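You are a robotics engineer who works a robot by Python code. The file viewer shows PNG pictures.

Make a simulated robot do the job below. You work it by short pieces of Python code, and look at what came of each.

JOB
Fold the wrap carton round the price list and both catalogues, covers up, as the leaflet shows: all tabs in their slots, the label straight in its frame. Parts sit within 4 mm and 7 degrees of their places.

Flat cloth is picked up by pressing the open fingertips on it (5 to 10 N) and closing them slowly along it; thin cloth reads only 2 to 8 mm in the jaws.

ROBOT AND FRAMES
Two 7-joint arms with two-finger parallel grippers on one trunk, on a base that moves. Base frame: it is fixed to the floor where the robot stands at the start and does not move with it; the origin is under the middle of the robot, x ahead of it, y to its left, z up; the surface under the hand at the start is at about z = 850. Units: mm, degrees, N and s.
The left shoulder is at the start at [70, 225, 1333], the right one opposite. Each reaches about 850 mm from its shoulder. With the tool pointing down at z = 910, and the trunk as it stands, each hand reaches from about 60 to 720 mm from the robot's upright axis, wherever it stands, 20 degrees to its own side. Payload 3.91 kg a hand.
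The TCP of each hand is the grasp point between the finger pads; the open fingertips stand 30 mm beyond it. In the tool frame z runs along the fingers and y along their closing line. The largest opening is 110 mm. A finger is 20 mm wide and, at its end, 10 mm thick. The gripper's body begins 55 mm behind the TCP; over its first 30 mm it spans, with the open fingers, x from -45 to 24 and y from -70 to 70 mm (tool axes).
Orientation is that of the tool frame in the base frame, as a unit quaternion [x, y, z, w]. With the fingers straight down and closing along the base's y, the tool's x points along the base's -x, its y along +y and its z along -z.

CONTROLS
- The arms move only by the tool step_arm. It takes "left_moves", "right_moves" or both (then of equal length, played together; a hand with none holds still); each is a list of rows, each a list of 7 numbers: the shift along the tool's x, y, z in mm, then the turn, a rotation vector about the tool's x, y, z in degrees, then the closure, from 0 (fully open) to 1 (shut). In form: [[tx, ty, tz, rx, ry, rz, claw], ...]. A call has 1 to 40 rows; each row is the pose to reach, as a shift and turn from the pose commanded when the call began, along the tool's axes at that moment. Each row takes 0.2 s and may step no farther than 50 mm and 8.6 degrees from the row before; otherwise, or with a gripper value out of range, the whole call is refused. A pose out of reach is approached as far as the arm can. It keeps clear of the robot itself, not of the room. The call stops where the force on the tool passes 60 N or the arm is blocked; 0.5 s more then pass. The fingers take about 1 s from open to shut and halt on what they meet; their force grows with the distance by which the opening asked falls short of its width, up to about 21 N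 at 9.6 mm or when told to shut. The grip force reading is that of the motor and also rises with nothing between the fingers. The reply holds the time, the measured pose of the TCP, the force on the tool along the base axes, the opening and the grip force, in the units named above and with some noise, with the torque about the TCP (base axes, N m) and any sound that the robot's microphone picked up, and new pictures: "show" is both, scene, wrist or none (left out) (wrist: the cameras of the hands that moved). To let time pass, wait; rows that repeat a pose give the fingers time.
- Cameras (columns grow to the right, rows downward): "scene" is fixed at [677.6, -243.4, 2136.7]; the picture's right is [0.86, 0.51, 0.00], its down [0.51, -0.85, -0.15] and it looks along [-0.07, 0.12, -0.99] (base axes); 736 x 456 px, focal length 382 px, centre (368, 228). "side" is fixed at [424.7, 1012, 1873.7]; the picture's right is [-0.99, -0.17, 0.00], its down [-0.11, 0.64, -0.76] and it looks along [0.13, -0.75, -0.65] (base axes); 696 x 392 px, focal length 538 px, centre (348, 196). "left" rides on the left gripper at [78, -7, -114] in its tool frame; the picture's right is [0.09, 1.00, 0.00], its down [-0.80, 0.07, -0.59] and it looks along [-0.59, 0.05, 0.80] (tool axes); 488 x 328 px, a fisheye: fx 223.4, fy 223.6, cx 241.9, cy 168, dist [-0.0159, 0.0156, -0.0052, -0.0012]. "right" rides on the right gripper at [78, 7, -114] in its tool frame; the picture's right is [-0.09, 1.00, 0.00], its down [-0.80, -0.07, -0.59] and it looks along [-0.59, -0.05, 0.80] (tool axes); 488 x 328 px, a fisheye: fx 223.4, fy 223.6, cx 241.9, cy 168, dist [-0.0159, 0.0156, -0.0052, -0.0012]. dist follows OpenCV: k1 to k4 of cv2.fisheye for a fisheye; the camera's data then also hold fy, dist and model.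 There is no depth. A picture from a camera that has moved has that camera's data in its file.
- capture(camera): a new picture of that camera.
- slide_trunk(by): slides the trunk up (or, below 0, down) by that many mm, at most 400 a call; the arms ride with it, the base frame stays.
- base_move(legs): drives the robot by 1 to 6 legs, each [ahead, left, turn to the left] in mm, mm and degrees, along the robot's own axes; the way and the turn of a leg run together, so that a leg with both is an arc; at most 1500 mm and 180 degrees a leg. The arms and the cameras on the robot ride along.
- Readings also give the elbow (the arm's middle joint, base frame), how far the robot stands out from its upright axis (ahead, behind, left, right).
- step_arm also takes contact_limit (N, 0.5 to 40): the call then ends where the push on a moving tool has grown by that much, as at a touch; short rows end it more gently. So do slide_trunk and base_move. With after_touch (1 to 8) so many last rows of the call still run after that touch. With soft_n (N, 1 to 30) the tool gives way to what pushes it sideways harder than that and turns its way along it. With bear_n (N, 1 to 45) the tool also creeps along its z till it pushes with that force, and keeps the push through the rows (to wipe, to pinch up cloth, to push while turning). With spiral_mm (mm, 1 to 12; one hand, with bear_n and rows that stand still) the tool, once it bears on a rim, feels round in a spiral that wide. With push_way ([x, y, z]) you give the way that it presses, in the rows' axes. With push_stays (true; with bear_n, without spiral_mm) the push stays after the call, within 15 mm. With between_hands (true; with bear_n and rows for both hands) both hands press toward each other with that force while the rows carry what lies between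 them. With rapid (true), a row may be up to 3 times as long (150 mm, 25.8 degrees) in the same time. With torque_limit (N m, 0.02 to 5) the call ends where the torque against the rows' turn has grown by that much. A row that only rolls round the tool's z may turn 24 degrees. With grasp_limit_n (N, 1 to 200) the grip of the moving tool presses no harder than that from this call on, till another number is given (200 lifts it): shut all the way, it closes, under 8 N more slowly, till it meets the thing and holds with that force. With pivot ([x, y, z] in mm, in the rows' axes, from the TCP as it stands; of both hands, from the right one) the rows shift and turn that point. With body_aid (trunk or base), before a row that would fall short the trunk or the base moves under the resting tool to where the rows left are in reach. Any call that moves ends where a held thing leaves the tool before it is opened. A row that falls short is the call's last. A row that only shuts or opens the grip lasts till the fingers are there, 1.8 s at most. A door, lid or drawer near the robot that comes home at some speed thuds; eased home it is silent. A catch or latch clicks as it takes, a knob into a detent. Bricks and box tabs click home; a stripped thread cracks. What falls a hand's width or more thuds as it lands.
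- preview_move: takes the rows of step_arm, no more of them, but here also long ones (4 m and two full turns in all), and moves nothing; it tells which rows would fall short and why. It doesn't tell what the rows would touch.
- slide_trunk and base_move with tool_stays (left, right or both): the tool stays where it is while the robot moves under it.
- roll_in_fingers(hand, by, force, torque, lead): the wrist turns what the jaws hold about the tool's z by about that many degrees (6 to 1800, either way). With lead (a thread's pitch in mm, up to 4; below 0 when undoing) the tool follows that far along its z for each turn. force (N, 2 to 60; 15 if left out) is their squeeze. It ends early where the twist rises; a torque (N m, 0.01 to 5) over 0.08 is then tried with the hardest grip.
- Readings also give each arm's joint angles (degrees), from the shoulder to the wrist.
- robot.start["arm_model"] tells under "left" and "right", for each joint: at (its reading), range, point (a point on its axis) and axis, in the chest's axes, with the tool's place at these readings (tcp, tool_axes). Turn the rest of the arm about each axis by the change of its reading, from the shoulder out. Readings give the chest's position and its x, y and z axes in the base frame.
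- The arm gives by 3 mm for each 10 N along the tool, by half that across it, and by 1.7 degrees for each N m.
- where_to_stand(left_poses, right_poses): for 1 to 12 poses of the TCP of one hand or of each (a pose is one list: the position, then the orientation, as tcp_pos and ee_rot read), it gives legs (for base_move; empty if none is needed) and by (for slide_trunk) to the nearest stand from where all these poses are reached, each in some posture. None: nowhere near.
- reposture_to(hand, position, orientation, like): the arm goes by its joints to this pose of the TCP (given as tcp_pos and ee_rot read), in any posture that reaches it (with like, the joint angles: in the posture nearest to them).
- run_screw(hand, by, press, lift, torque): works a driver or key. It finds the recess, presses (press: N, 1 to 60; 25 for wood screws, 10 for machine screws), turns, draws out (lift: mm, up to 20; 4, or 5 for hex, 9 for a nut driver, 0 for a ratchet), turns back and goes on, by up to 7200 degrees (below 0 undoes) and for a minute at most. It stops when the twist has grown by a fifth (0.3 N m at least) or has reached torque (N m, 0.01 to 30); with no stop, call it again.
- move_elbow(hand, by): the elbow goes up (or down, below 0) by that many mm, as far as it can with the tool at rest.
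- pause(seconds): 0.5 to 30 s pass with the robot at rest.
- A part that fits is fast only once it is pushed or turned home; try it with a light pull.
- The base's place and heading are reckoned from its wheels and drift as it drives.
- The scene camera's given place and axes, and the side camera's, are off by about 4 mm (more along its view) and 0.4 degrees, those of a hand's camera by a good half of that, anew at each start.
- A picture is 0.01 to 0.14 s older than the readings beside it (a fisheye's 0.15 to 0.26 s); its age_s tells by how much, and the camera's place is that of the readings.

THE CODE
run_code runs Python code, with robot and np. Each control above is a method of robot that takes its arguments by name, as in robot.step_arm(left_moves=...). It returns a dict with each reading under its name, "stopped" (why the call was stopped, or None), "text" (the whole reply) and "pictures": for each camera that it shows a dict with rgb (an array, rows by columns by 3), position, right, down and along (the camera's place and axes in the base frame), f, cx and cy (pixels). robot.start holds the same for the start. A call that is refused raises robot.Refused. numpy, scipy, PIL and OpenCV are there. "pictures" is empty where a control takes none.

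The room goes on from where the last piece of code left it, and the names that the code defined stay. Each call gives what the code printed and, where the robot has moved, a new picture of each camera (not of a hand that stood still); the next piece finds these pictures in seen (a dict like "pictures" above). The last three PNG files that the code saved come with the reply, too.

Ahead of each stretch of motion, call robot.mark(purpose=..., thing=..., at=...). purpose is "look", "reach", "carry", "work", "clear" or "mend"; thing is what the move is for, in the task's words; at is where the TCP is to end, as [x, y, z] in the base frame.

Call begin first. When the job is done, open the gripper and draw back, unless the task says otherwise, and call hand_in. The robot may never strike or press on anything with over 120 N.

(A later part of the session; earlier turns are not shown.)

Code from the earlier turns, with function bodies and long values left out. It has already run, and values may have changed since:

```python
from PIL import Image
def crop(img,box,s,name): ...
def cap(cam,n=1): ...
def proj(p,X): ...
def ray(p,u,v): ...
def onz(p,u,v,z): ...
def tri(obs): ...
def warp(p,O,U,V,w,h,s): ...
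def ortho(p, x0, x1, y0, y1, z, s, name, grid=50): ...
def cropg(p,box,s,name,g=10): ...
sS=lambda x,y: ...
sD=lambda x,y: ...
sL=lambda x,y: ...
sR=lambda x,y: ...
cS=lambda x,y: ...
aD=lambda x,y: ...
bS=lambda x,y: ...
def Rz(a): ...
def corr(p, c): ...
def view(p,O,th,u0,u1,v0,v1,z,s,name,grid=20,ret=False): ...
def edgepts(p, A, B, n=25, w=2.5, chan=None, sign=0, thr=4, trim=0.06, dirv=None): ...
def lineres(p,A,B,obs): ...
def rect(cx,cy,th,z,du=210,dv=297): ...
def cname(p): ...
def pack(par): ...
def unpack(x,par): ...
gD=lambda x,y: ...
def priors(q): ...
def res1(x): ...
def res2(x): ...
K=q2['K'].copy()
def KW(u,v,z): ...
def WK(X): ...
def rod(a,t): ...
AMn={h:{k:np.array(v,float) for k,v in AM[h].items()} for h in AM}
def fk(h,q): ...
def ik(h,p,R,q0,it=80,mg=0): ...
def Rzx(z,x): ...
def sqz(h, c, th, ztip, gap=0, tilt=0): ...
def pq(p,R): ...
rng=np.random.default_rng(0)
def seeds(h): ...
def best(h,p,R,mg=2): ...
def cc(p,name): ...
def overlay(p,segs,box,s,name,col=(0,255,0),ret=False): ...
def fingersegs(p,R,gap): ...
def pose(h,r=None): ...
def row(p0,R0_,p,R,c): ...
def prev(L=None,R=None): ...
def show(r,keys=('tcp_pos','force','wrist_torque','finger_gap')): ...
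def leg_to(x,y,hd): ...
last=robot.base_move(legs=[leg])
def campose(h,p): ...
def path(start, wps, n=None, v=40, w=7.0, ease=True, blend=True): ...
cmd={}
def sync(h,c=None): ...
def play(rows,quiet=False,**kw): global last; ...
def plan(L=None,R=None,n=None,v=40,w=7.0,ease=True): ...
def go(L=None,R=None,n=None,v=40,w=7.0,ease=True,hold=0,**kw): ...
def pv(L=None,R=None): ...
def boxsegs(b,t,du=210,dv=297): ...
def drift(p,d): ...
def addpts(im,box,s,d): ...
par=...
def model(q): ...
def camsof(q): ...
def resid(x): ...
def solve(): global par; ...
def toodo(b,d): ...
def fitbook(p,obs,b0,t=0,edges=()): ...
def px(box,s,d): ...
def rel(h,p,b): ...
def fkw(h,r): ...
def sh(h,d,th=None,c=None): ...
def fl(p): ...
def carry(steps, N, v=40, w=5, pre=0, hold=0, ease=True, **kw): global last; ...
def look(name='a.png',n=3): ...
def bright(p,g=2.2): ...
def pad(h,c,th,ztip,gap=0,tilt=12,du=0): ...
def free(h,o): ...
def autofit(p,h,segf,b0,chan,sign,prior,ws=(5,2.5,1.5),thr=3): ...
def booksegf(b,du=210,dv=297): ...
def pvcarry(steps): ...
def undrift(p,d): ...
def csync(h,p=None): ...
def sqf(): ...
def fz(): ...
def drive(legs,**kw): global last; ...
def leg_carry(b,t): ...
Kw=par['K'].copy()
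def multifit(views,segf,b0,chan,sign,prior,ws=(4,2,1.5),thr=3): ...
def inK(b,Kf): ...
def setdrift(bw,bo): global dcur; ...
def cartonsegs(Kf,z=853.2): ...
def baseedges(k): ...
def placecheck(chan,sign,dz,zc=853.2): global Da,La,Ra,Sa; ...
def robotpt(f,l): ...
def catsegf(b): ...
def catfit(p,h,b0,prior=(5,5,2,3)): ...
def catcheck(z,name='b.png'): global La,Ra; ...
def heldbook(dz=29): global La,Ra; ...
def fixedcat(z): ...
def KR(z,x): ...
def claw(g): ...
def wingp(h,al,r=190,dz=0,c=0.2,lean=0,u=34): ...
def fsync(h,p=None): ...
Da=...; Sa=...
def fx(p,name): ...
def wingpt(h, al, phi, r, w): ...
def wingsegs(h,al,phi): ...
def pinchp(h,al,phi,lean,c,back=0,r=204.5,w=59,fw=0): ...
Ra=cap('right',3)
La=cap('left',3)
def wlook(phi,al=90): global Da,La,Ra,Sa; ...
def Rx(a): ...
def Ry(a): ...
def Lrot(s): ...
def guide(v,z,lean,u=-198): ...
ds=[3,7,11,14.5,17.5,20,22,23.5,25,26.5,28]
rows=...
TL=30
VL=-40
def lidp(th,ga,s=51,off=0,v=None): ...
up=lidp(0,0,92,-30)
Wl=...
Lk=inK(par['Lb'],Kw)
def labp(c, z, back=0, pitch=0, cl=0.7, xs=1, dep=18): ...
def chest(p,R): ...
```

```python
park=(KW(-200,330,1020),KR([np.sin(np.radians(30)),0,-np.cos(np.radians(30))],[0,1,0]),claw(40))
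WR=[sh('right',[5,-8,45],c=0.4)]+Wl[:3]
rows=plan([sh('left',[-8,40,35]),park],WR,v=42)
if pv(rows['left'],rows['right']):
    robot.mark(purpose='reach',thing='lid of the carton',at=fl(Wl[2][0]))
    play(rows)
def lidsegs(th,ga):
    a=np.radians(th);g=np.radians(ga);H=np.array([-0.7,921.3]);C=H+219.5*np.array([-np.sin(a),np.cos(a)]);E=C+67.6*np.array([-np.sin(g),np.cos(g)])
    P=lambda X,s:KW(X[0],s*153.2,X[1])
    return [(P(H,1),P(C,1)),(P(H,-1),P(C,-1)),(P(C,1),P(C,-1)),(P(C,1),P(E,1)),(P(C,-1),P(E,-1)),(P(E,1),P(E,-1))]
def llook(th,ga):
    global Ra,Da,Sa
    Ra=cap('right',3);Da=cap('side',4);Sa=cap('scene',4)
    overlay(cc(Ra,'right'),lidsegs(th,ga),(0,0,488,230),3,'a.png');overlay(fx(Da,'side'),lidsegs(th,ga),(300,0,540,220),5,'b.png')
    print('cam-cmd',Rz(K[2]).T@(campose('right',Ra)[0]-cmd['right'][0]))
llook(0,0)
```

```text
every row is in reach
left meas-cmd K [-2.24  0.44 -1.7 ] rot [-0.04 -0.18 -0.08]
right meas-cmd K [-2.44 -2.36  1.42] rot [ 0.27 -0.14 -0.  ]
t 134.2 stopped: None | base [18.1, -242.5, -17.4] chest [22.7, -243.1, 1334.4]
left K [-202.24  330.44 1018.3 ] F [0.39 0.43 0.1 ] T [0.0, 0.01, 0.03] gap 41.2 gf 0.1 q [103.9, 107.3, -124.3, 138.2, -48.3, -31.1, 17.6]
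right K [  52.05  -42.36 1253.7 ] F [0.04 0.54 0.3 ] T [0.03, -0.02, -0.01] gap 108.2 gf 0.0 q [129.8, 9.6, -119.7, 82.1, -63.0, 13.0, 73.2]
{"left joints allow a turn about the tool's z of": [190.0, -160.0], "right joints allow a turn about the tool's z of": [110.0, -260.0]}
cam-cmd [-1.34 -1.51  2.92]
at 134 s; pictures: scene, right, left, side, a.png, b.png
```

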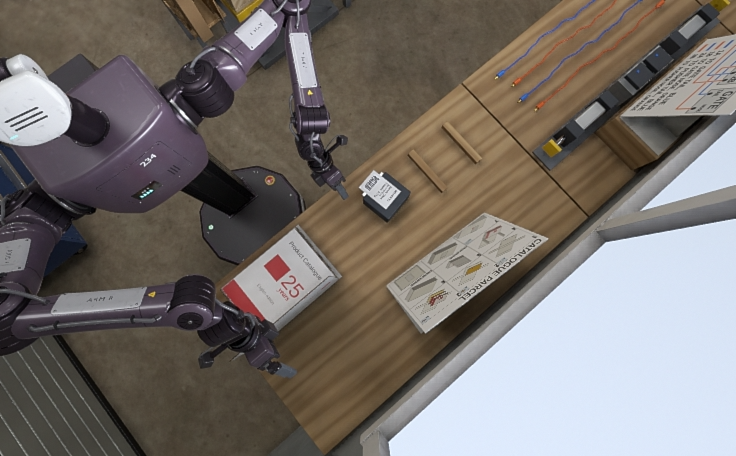

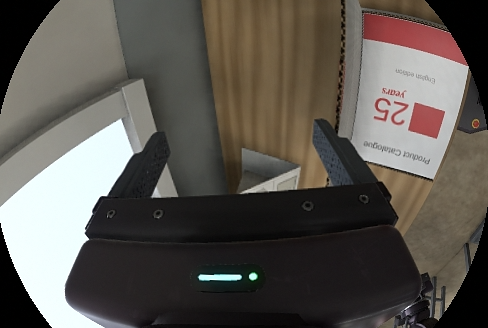

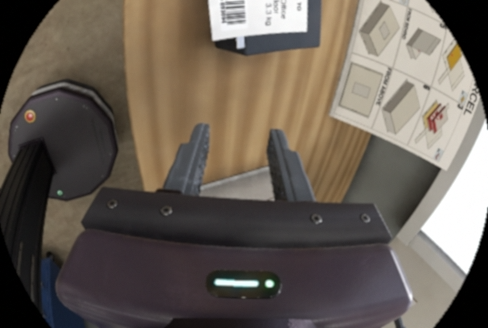

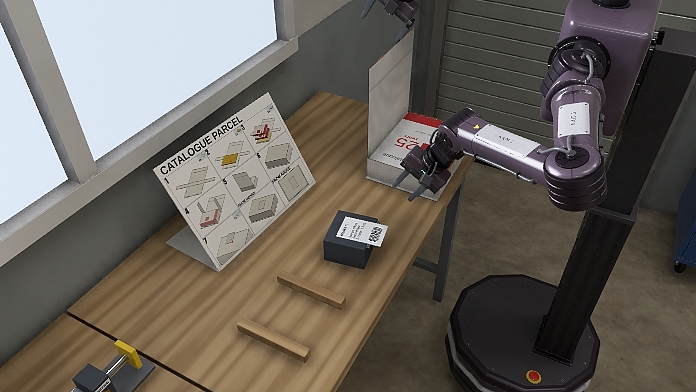

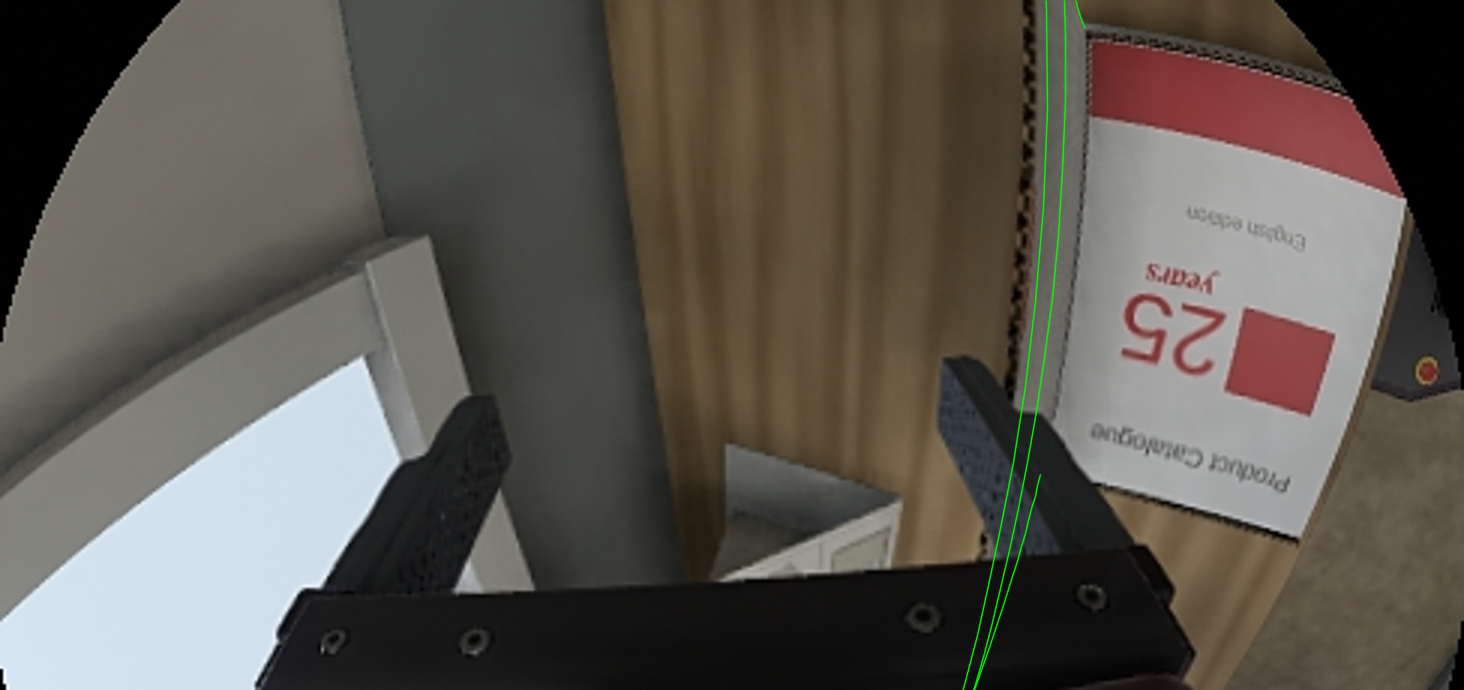

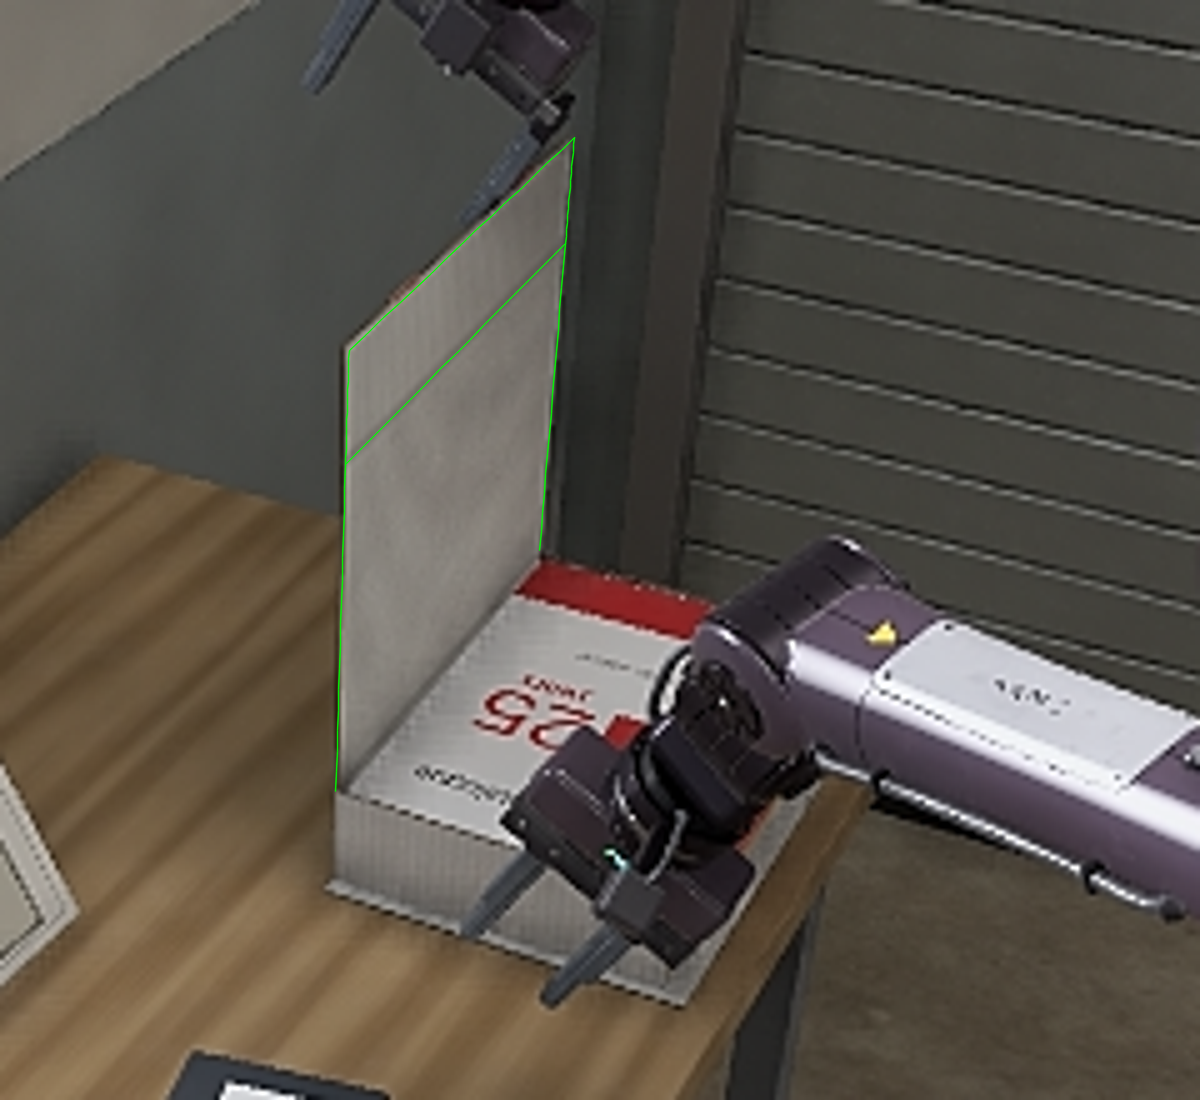

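```python
fsync('right',Ra)
gs=[0,5,11,18,25,32,39,46,53,60,67,74,81,88,94,99,103]
RR=[lidp(g*89.5/103,g,np.interp(g,[0,25],[56,50])) for g in gs]+[lidp(89.5,g,50) for g in(112,121,129,135)]
if pv(None,RR):
    robot.mark(purpose='work',thing='lid and front flap',at=fl(RR[-1][0]))
    play({'right':RR})
llook(89.5,135)
```

```text
every row is in reach
right meas-cmd K [-2.03 -3.    1.01] rot [-0.25  0.7  -0.12]
t 138.9 stopped: None | base [18.1, -242.5, -17.4] chest [21.1, -241.5, 1335.1]
left K [-202.39  330.92 1018.3 ] F [ 0.2 -1.3  0. ] T [0.0, -0.04, 0.02] gap 41.2 gf 0.1 q [103.9, 106.8, -124.5, 137.9, -48.1, -31.1, 17.7]
right K [-225.79  -43.    943.2 ] F [-0.55 -0.59  8.9 ] T [0.13, 0.4, 0.03] gap 109.4 gf 0.0 q [98.9, -4.4, -131.6, 120.9, -64.9, -37.5, 124.3]
{"right joints allow a turn about the tool's z of": [60.0, -80.0]}
cam-cmd [-2.71 -1.72  1.16]
at 139 s; pictures: scene, right, side, a.png, b.png
```

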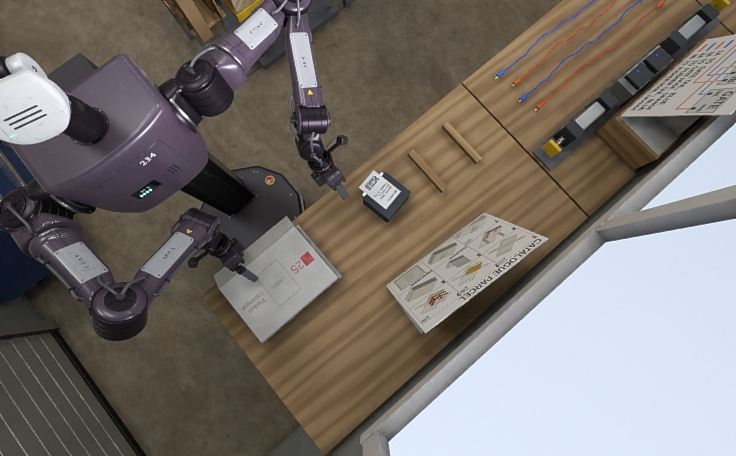

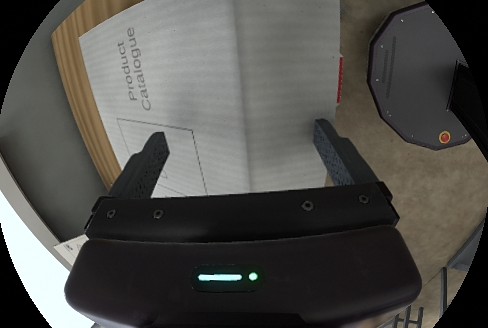

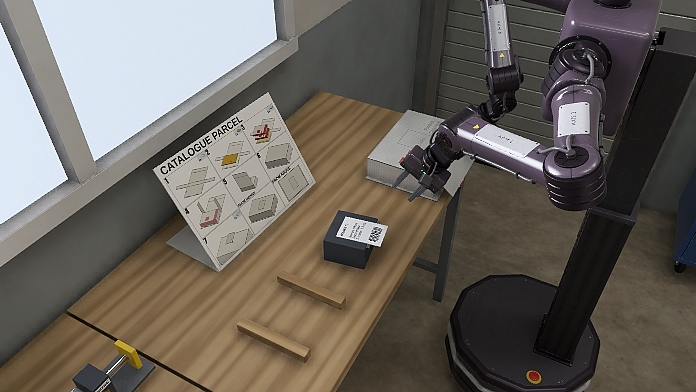

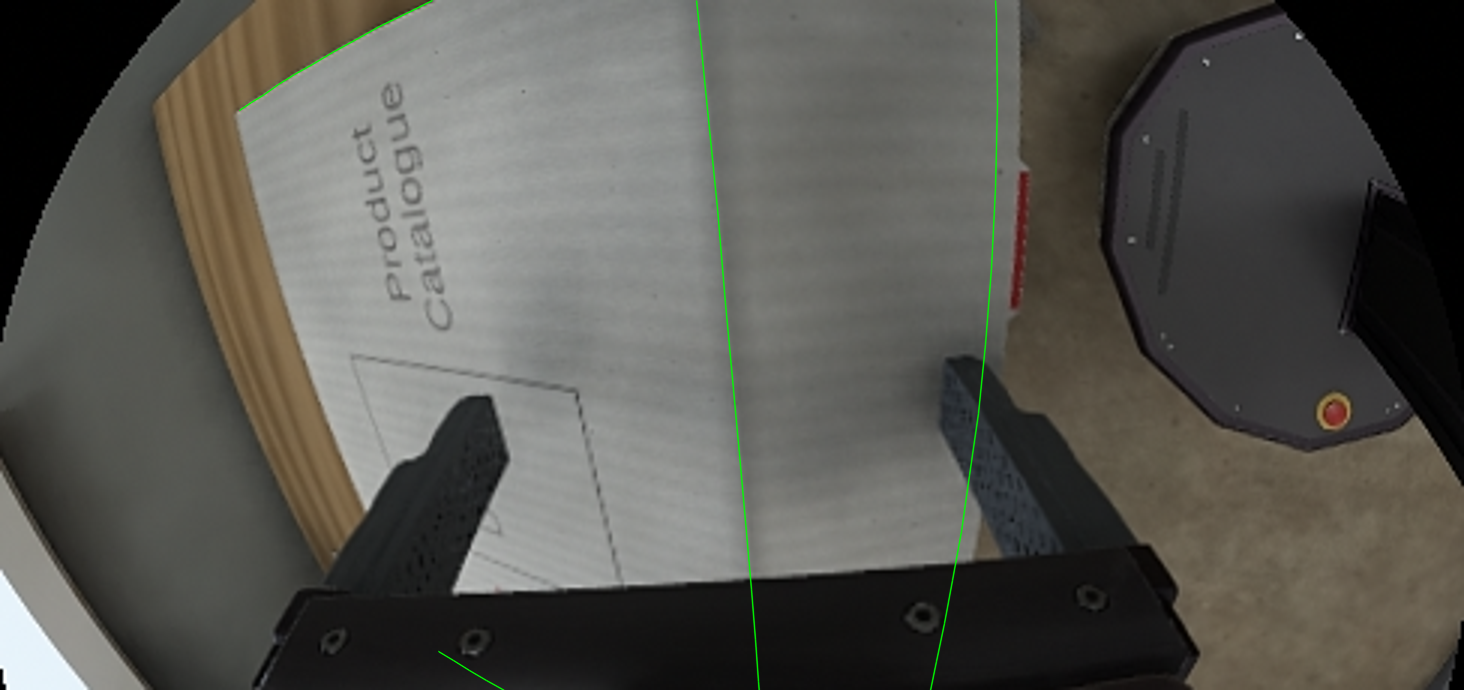

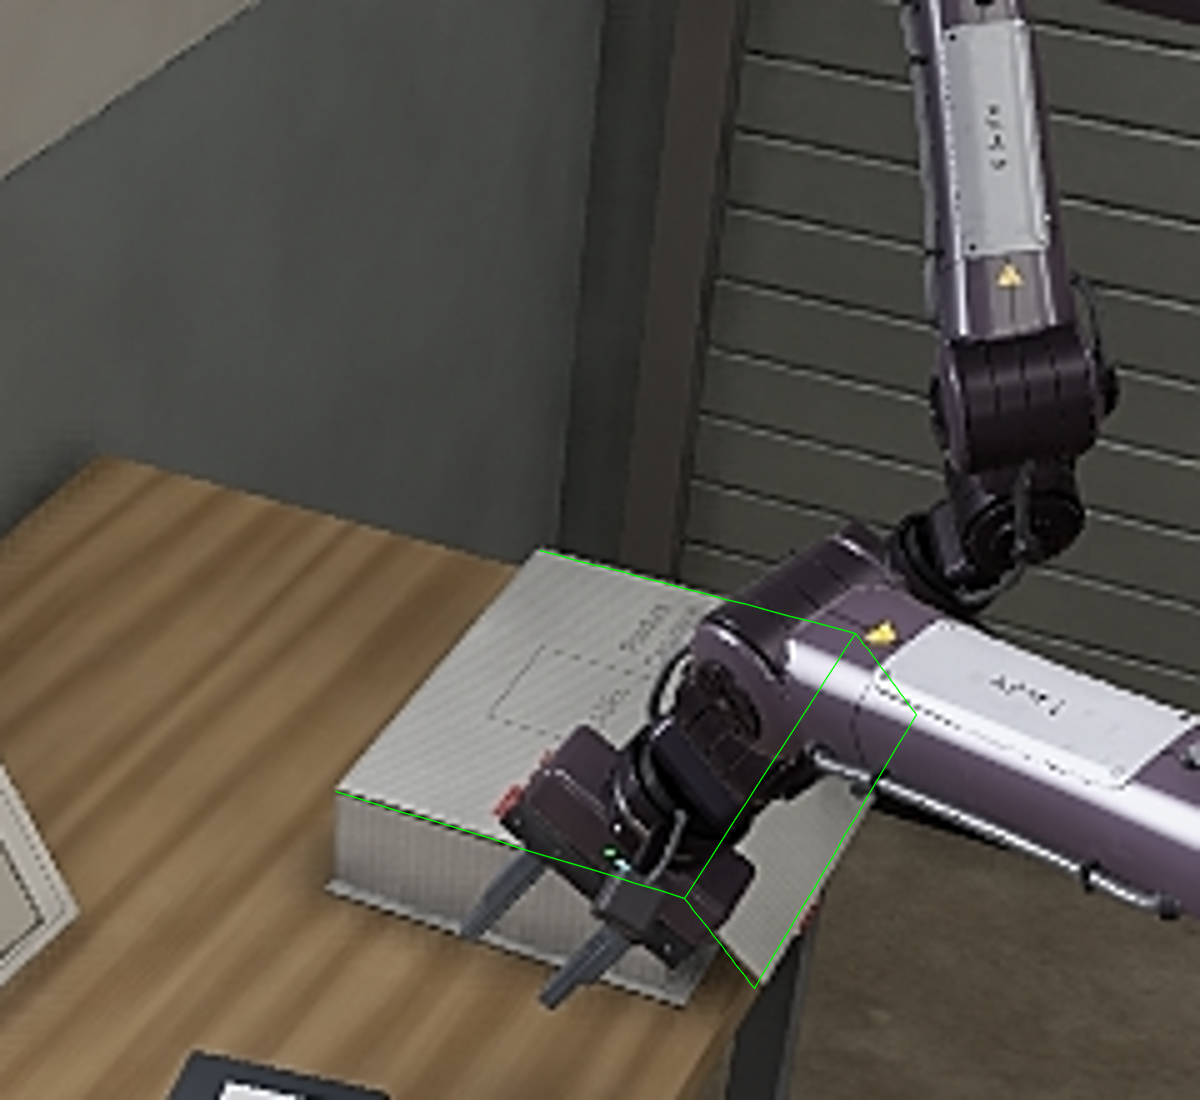

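```python
RR=[lidp(t,g,50.5) for t,g in((89.5,139),(89.5,146),(89.3,152),(88.6,158),(87.9,164),(87.6,170),(87.6,175),(87.6,179))]
if pv(None,RR):
    play({'right':RR})
llook(87.6,177)
overlay(cc(Ra,'right'),lidsegs(87.6,177)+cartonsegs(K),(220,0,360,170),8,'c.png')
```

```text
every row is in reach
right meas-cmd K [-6.65 -2.15 -3.  ] rot [-0.12  1.15  0.11]
t 140.9 stopped: None | base [18.1, -242.5, -17.4] chest [20.0, -242.4, 1334.2]
left K [-202.26  330.85 1019.9 ] F [ 0.49 -0.58 -0.5 ] T [-0.02, -0.02, -0.01] gap 41.2 gf 0.0 q [104.0, 106.8, -124.3, 138.0, -48.4, -31.0, 17.9]
right K [-196.11  -42.15  930.5 ] F [-7.79  1.14  2.1 ] T [0.17, 0.44, -0.02] gap 109.9 gf 0.1 q [97.1, 0.8, -131.7, 116.0, -60.0, -37.4, 112.9]
{"right joints allow a turn about the tool's z of": [80.0, -100.0]}
cam-cmd [-6.71 -1.03 -1.17]
at 141 s; pictures: scene, right, side, a.png, b.png, c.png
```

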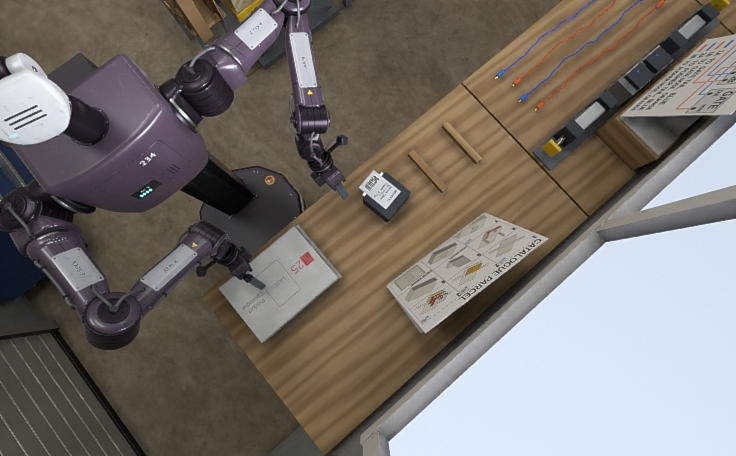

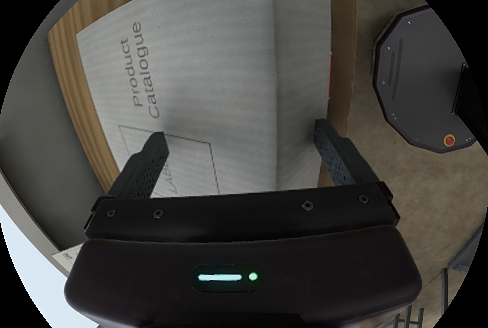

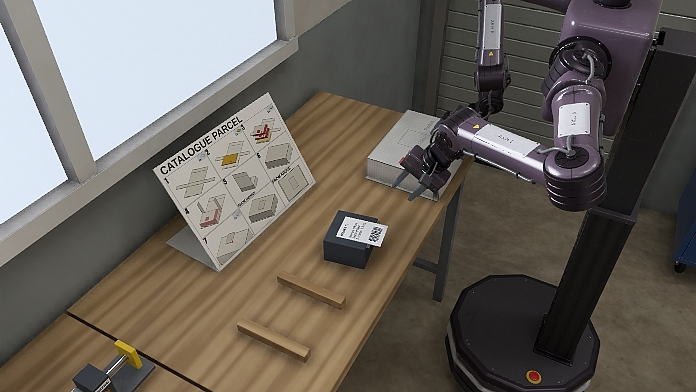

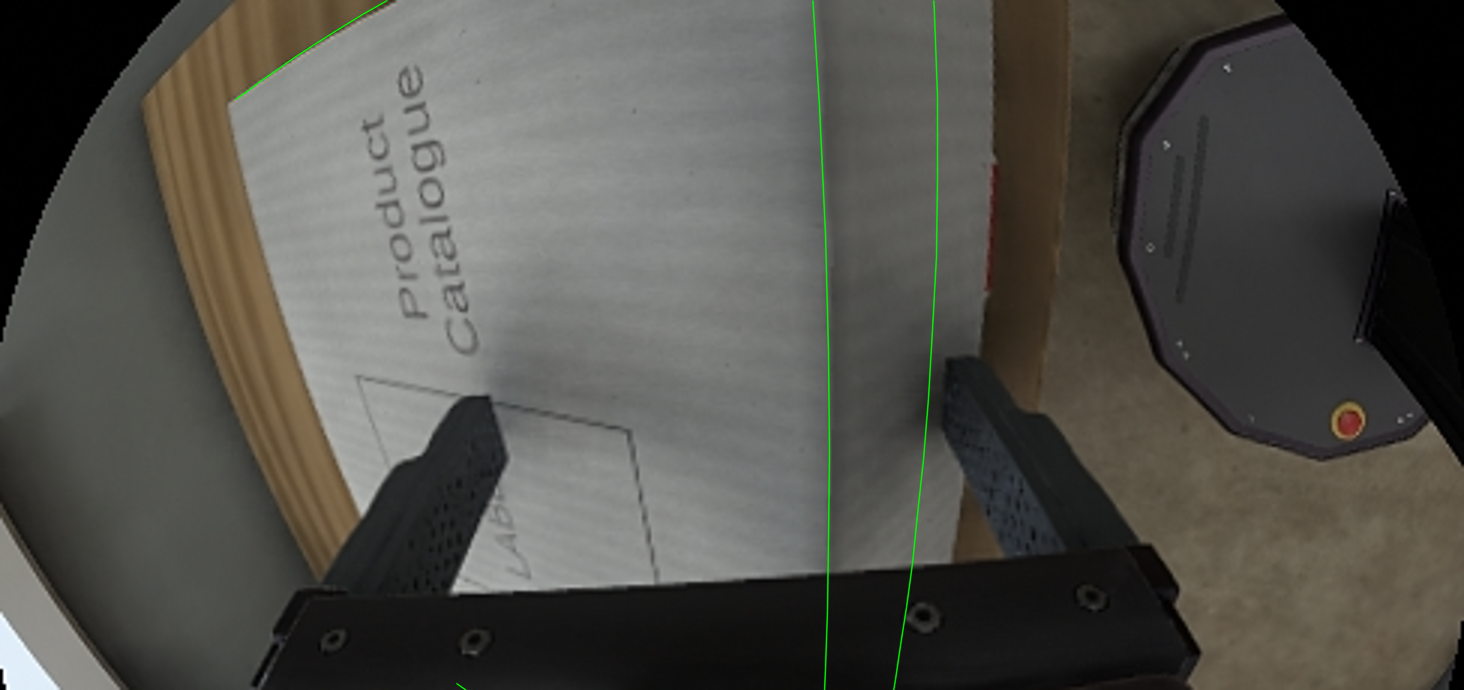

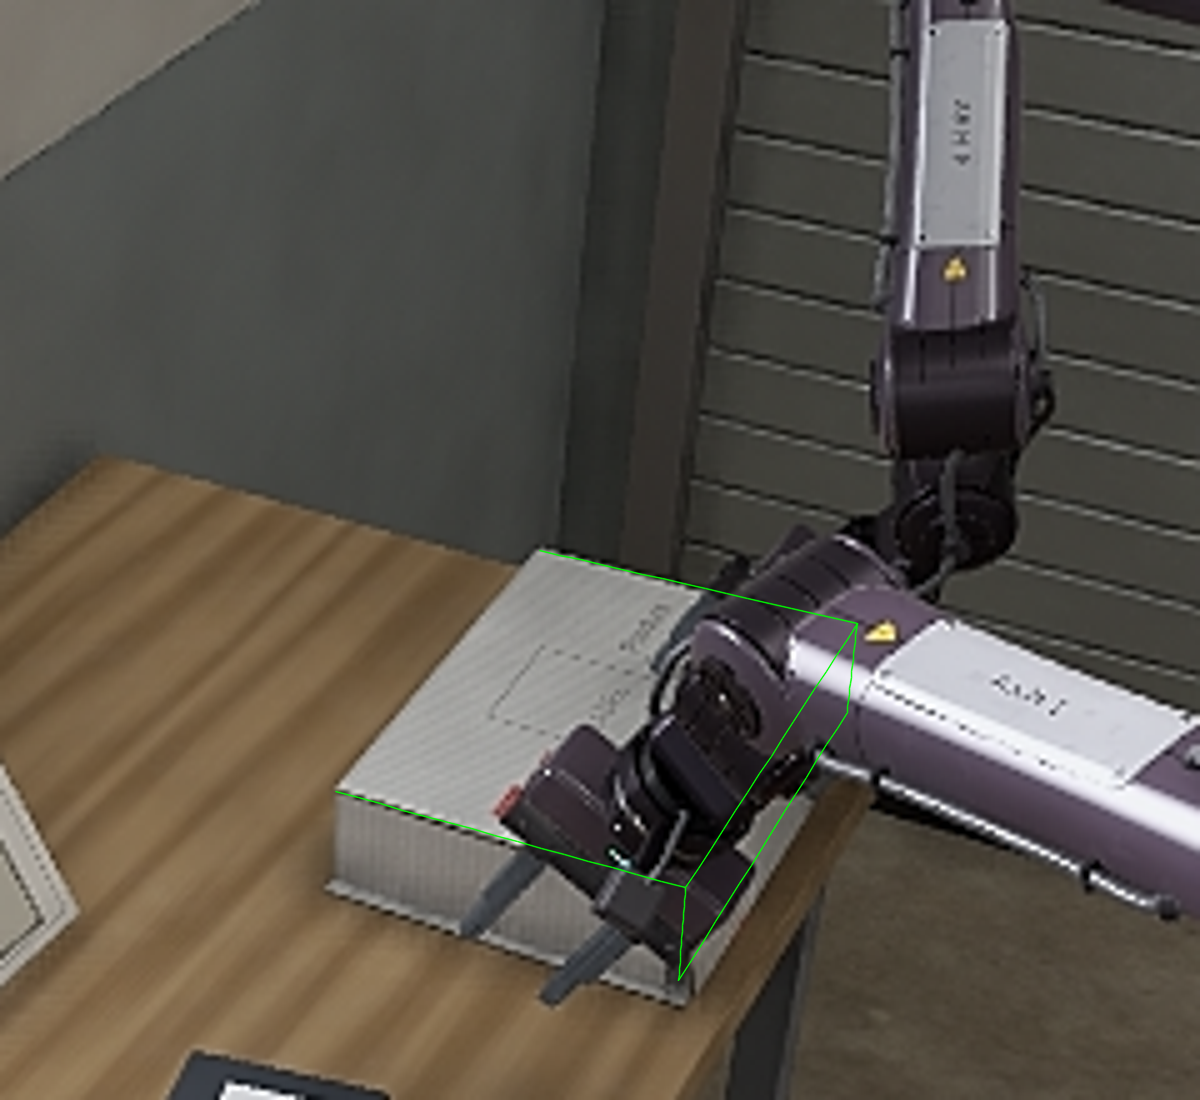

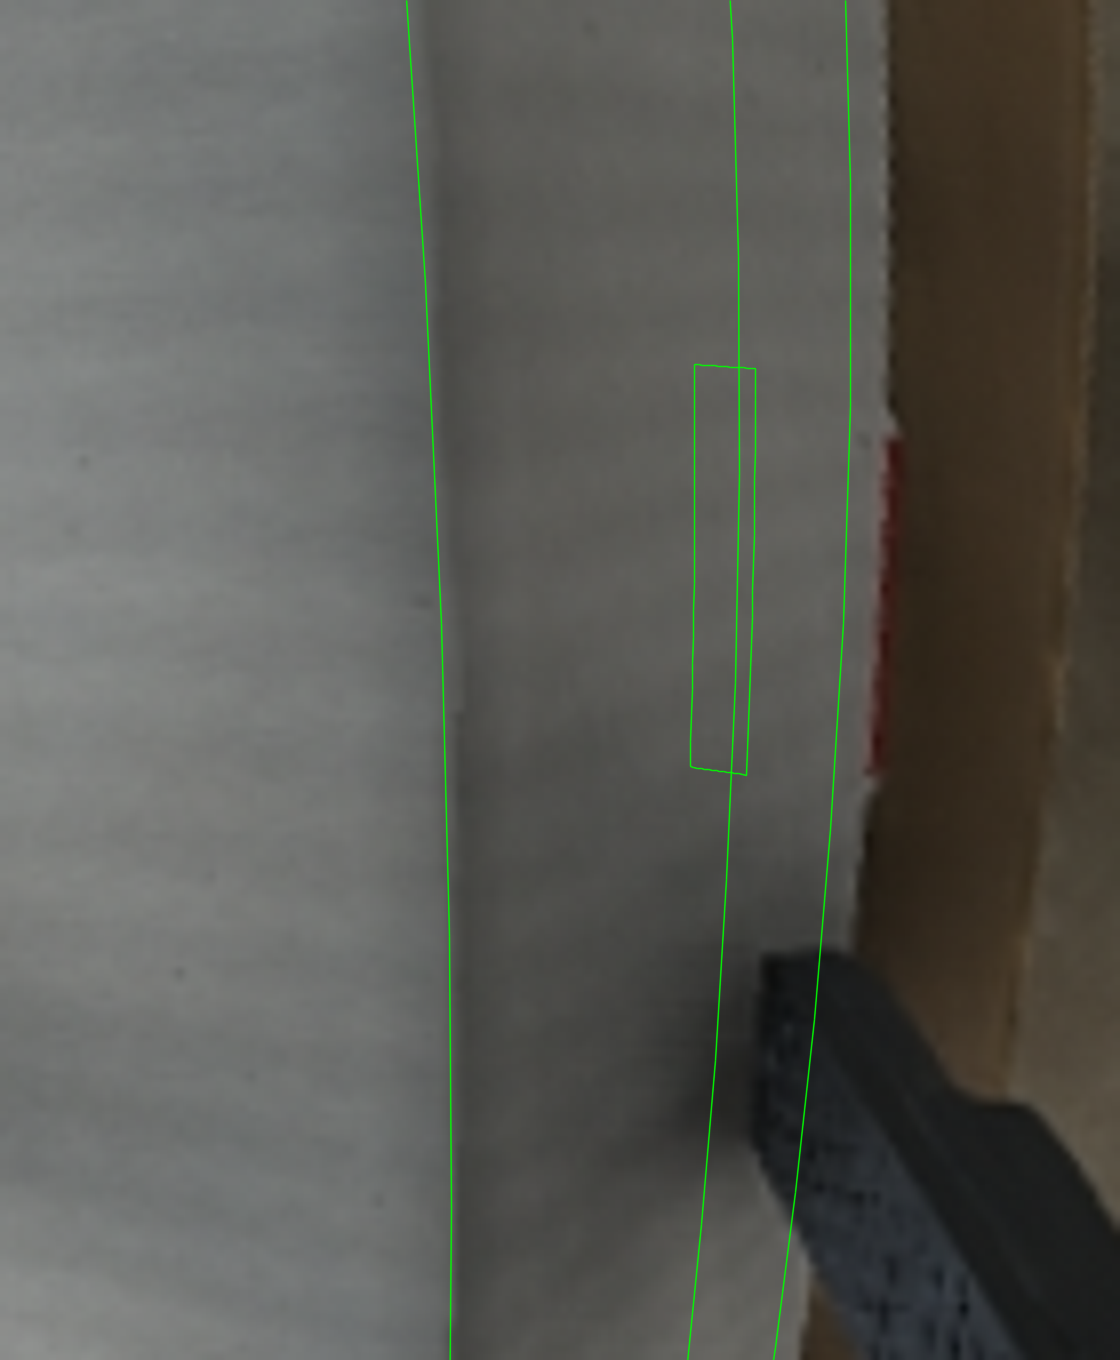

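```python
Dprev=Da
play({'right':[sh('right',d) for d in([0.5,0,2.5],[1.5,0,5.5],[2.5,0,7.5])]})
llook(88,171)
overlay(cc(Ra,'right'),lidsegs(88,171)+cartonsegs(K),(220,0,360,170),8,'c.png')
Image.fromarray(np.hstack([overlay(Dprev,[],(360,130,460,210),8,'',ret=True),overlay(Da,[],(360,130,460,210),8,'',ret=True)])).save('a.png')
def padA():
    p,R=campose('right',Ra);sgn=-np.sign((Rz(K[2]).T@R[:,1])[0]);return WK(p+R@[0,sgn*55,30]),WK(p+R@[0,-sgn*55,30])
print(padA())
```

```text
right meas-cmd K [-5.99 -3.89 -4.2 ] rot [-0.28  1.13  0.07]
t 142.0 stopped: None | base [18.1, -242.5, -17.4] chest [20.3, -242.0, 1334.0]
left K [-202.19  331.29 1019.5 ] F [-0.1  -0.03 -0.4 ] T [-0.03, -0.01, -0.02] gap 41.2 gf 0.0 q [104.0, 106.8, -124.3, 138.0, -48.4, -31.0, 17.9]
right K [-192.95  -43.89  936.8 ] F [-7.27  0.15 -1.  ] T [0.11, 0.34, -0.04] gap 109.9 gf 0.1 q [98.0, 1.4, -131.0, 116.6, -60.6, -36.7, 112.8]
{"right joints allow a turn about the tool's z of": [80.0, -100.0]}
cam-cmd [-6.86 -1.4  -3.02]
(array([-227.56,  -41.71,  885.19]), array([-131.17,  -41.22,  938.2 ]))
at 142 s; pictures: scene, right, side, b.png, c.png, a.png
```

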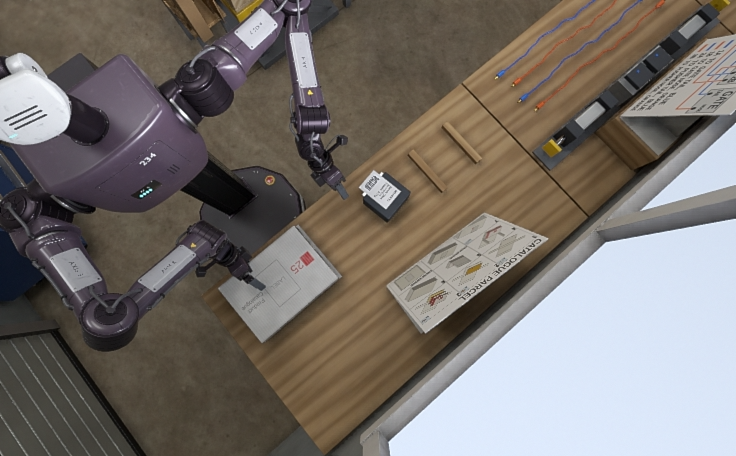

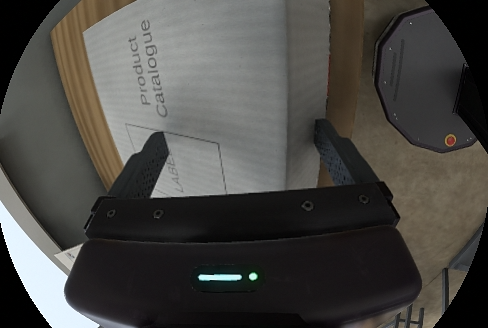

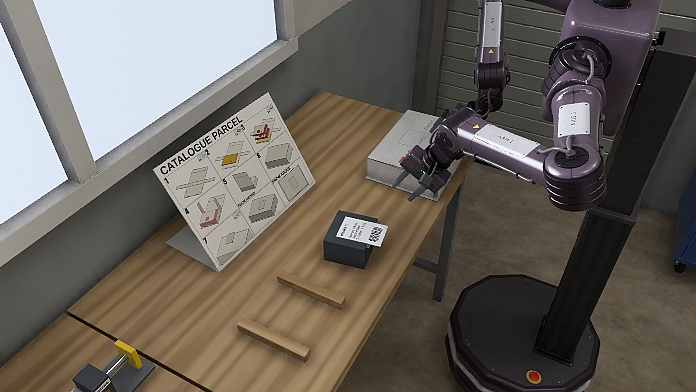

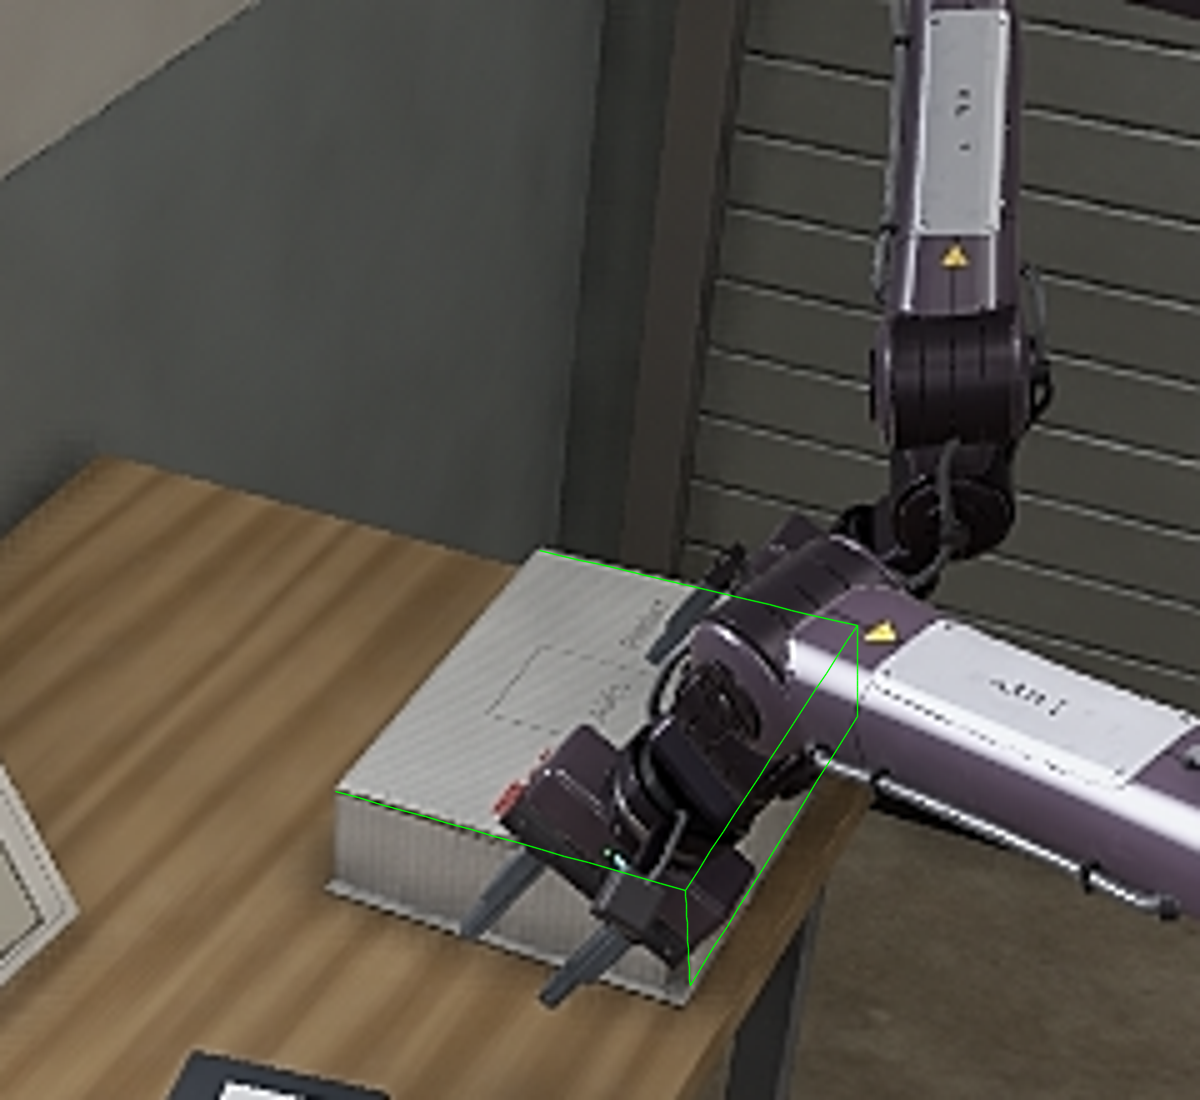

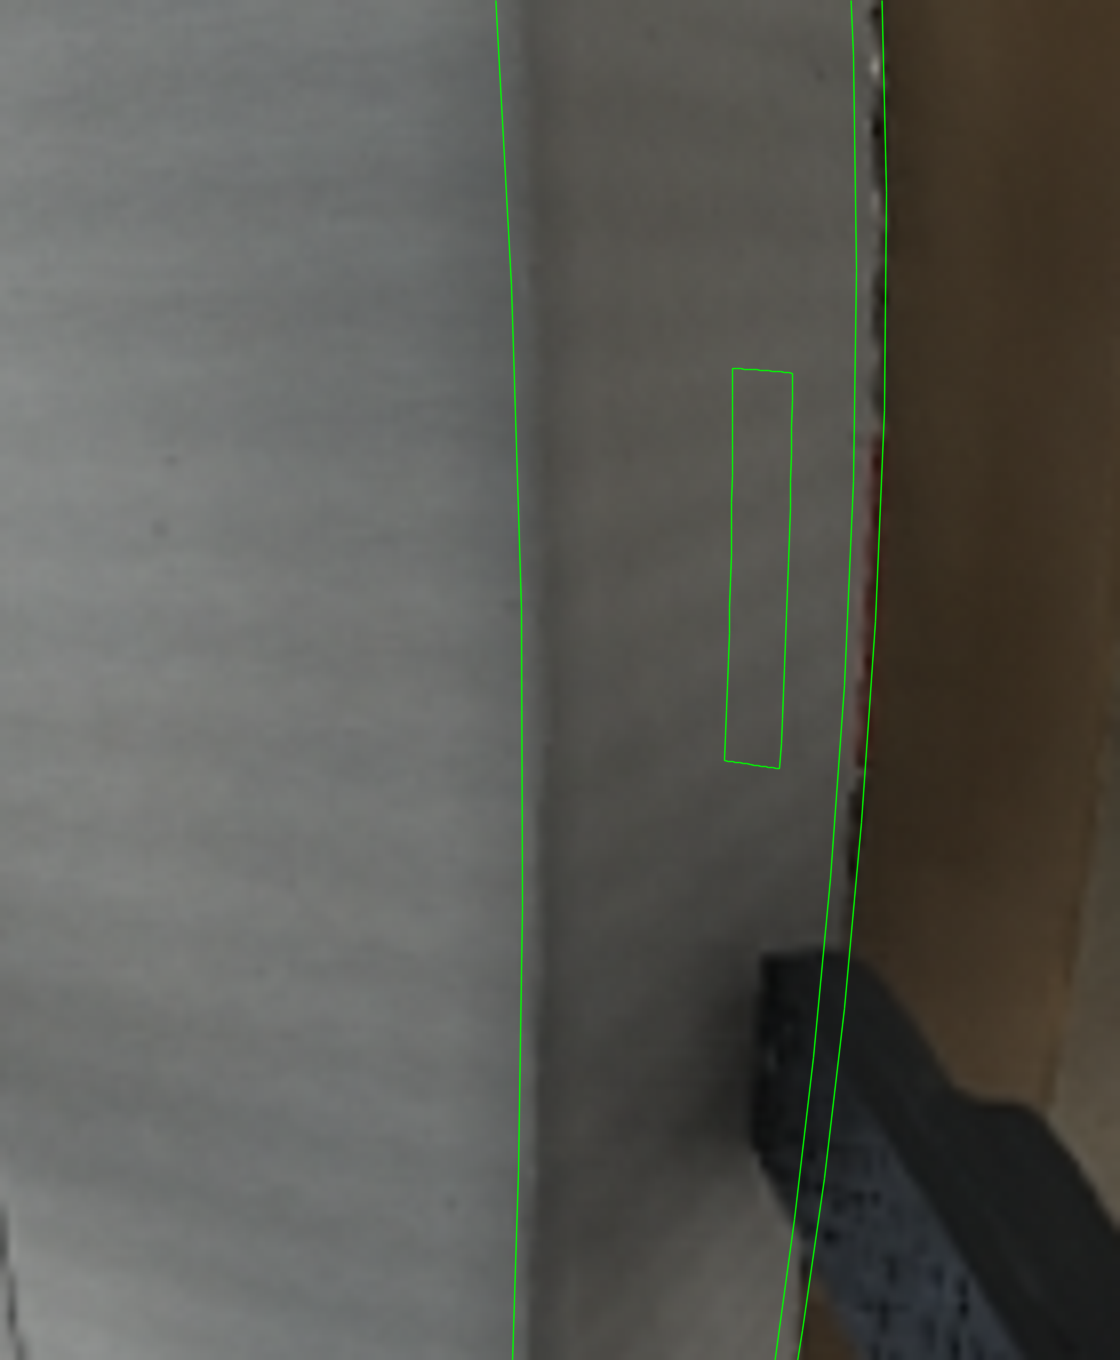

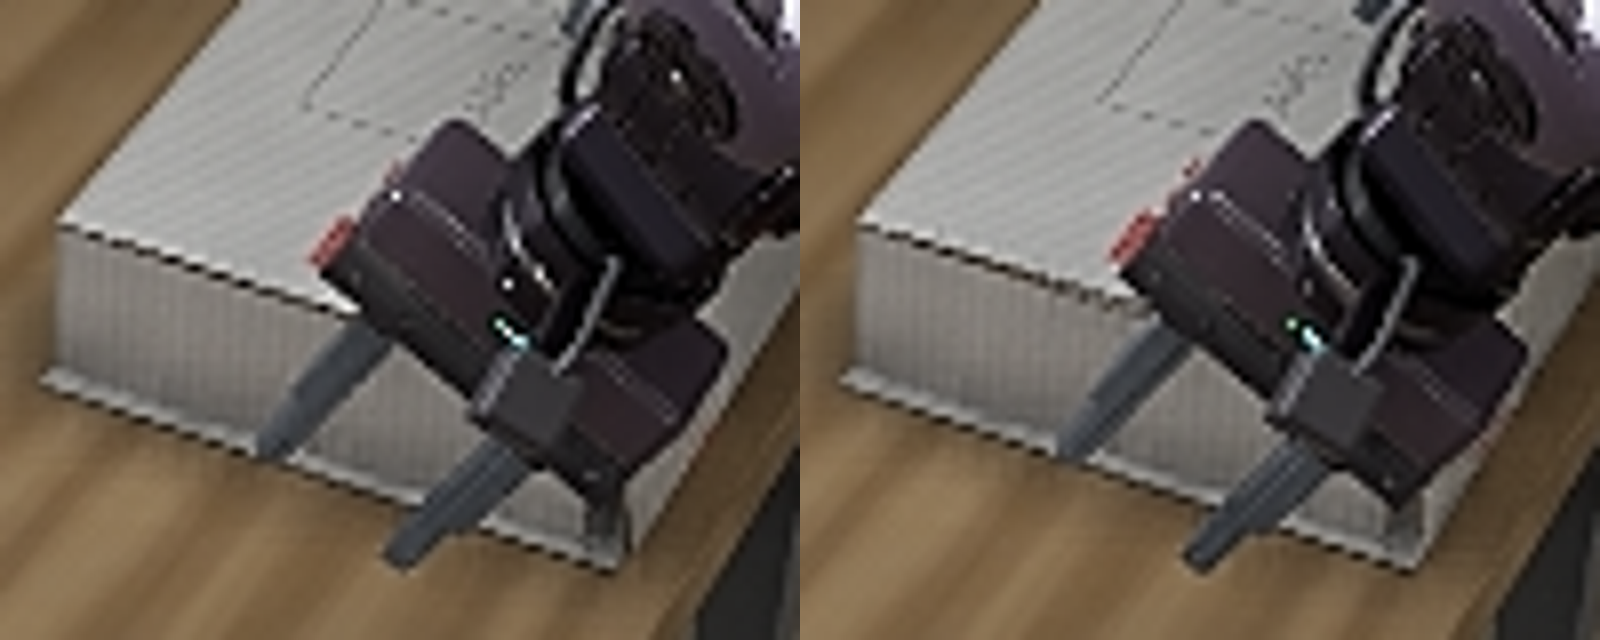

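```python
llook(88.5,170.5);print(padA())
La=cap('left',3);Image.fromarray(La['rgb']).resize((1464,984),Image.BICUBIC).save('c.png')
```

```text
cam-cmd [-6.86 -1.4  -3.02]
(array([-227.56,  -41.71,  885.19]), array([-131.17,  -41.22,  938.2 ]))
at 142 s; pictures: a.png, b.png, c.png
```

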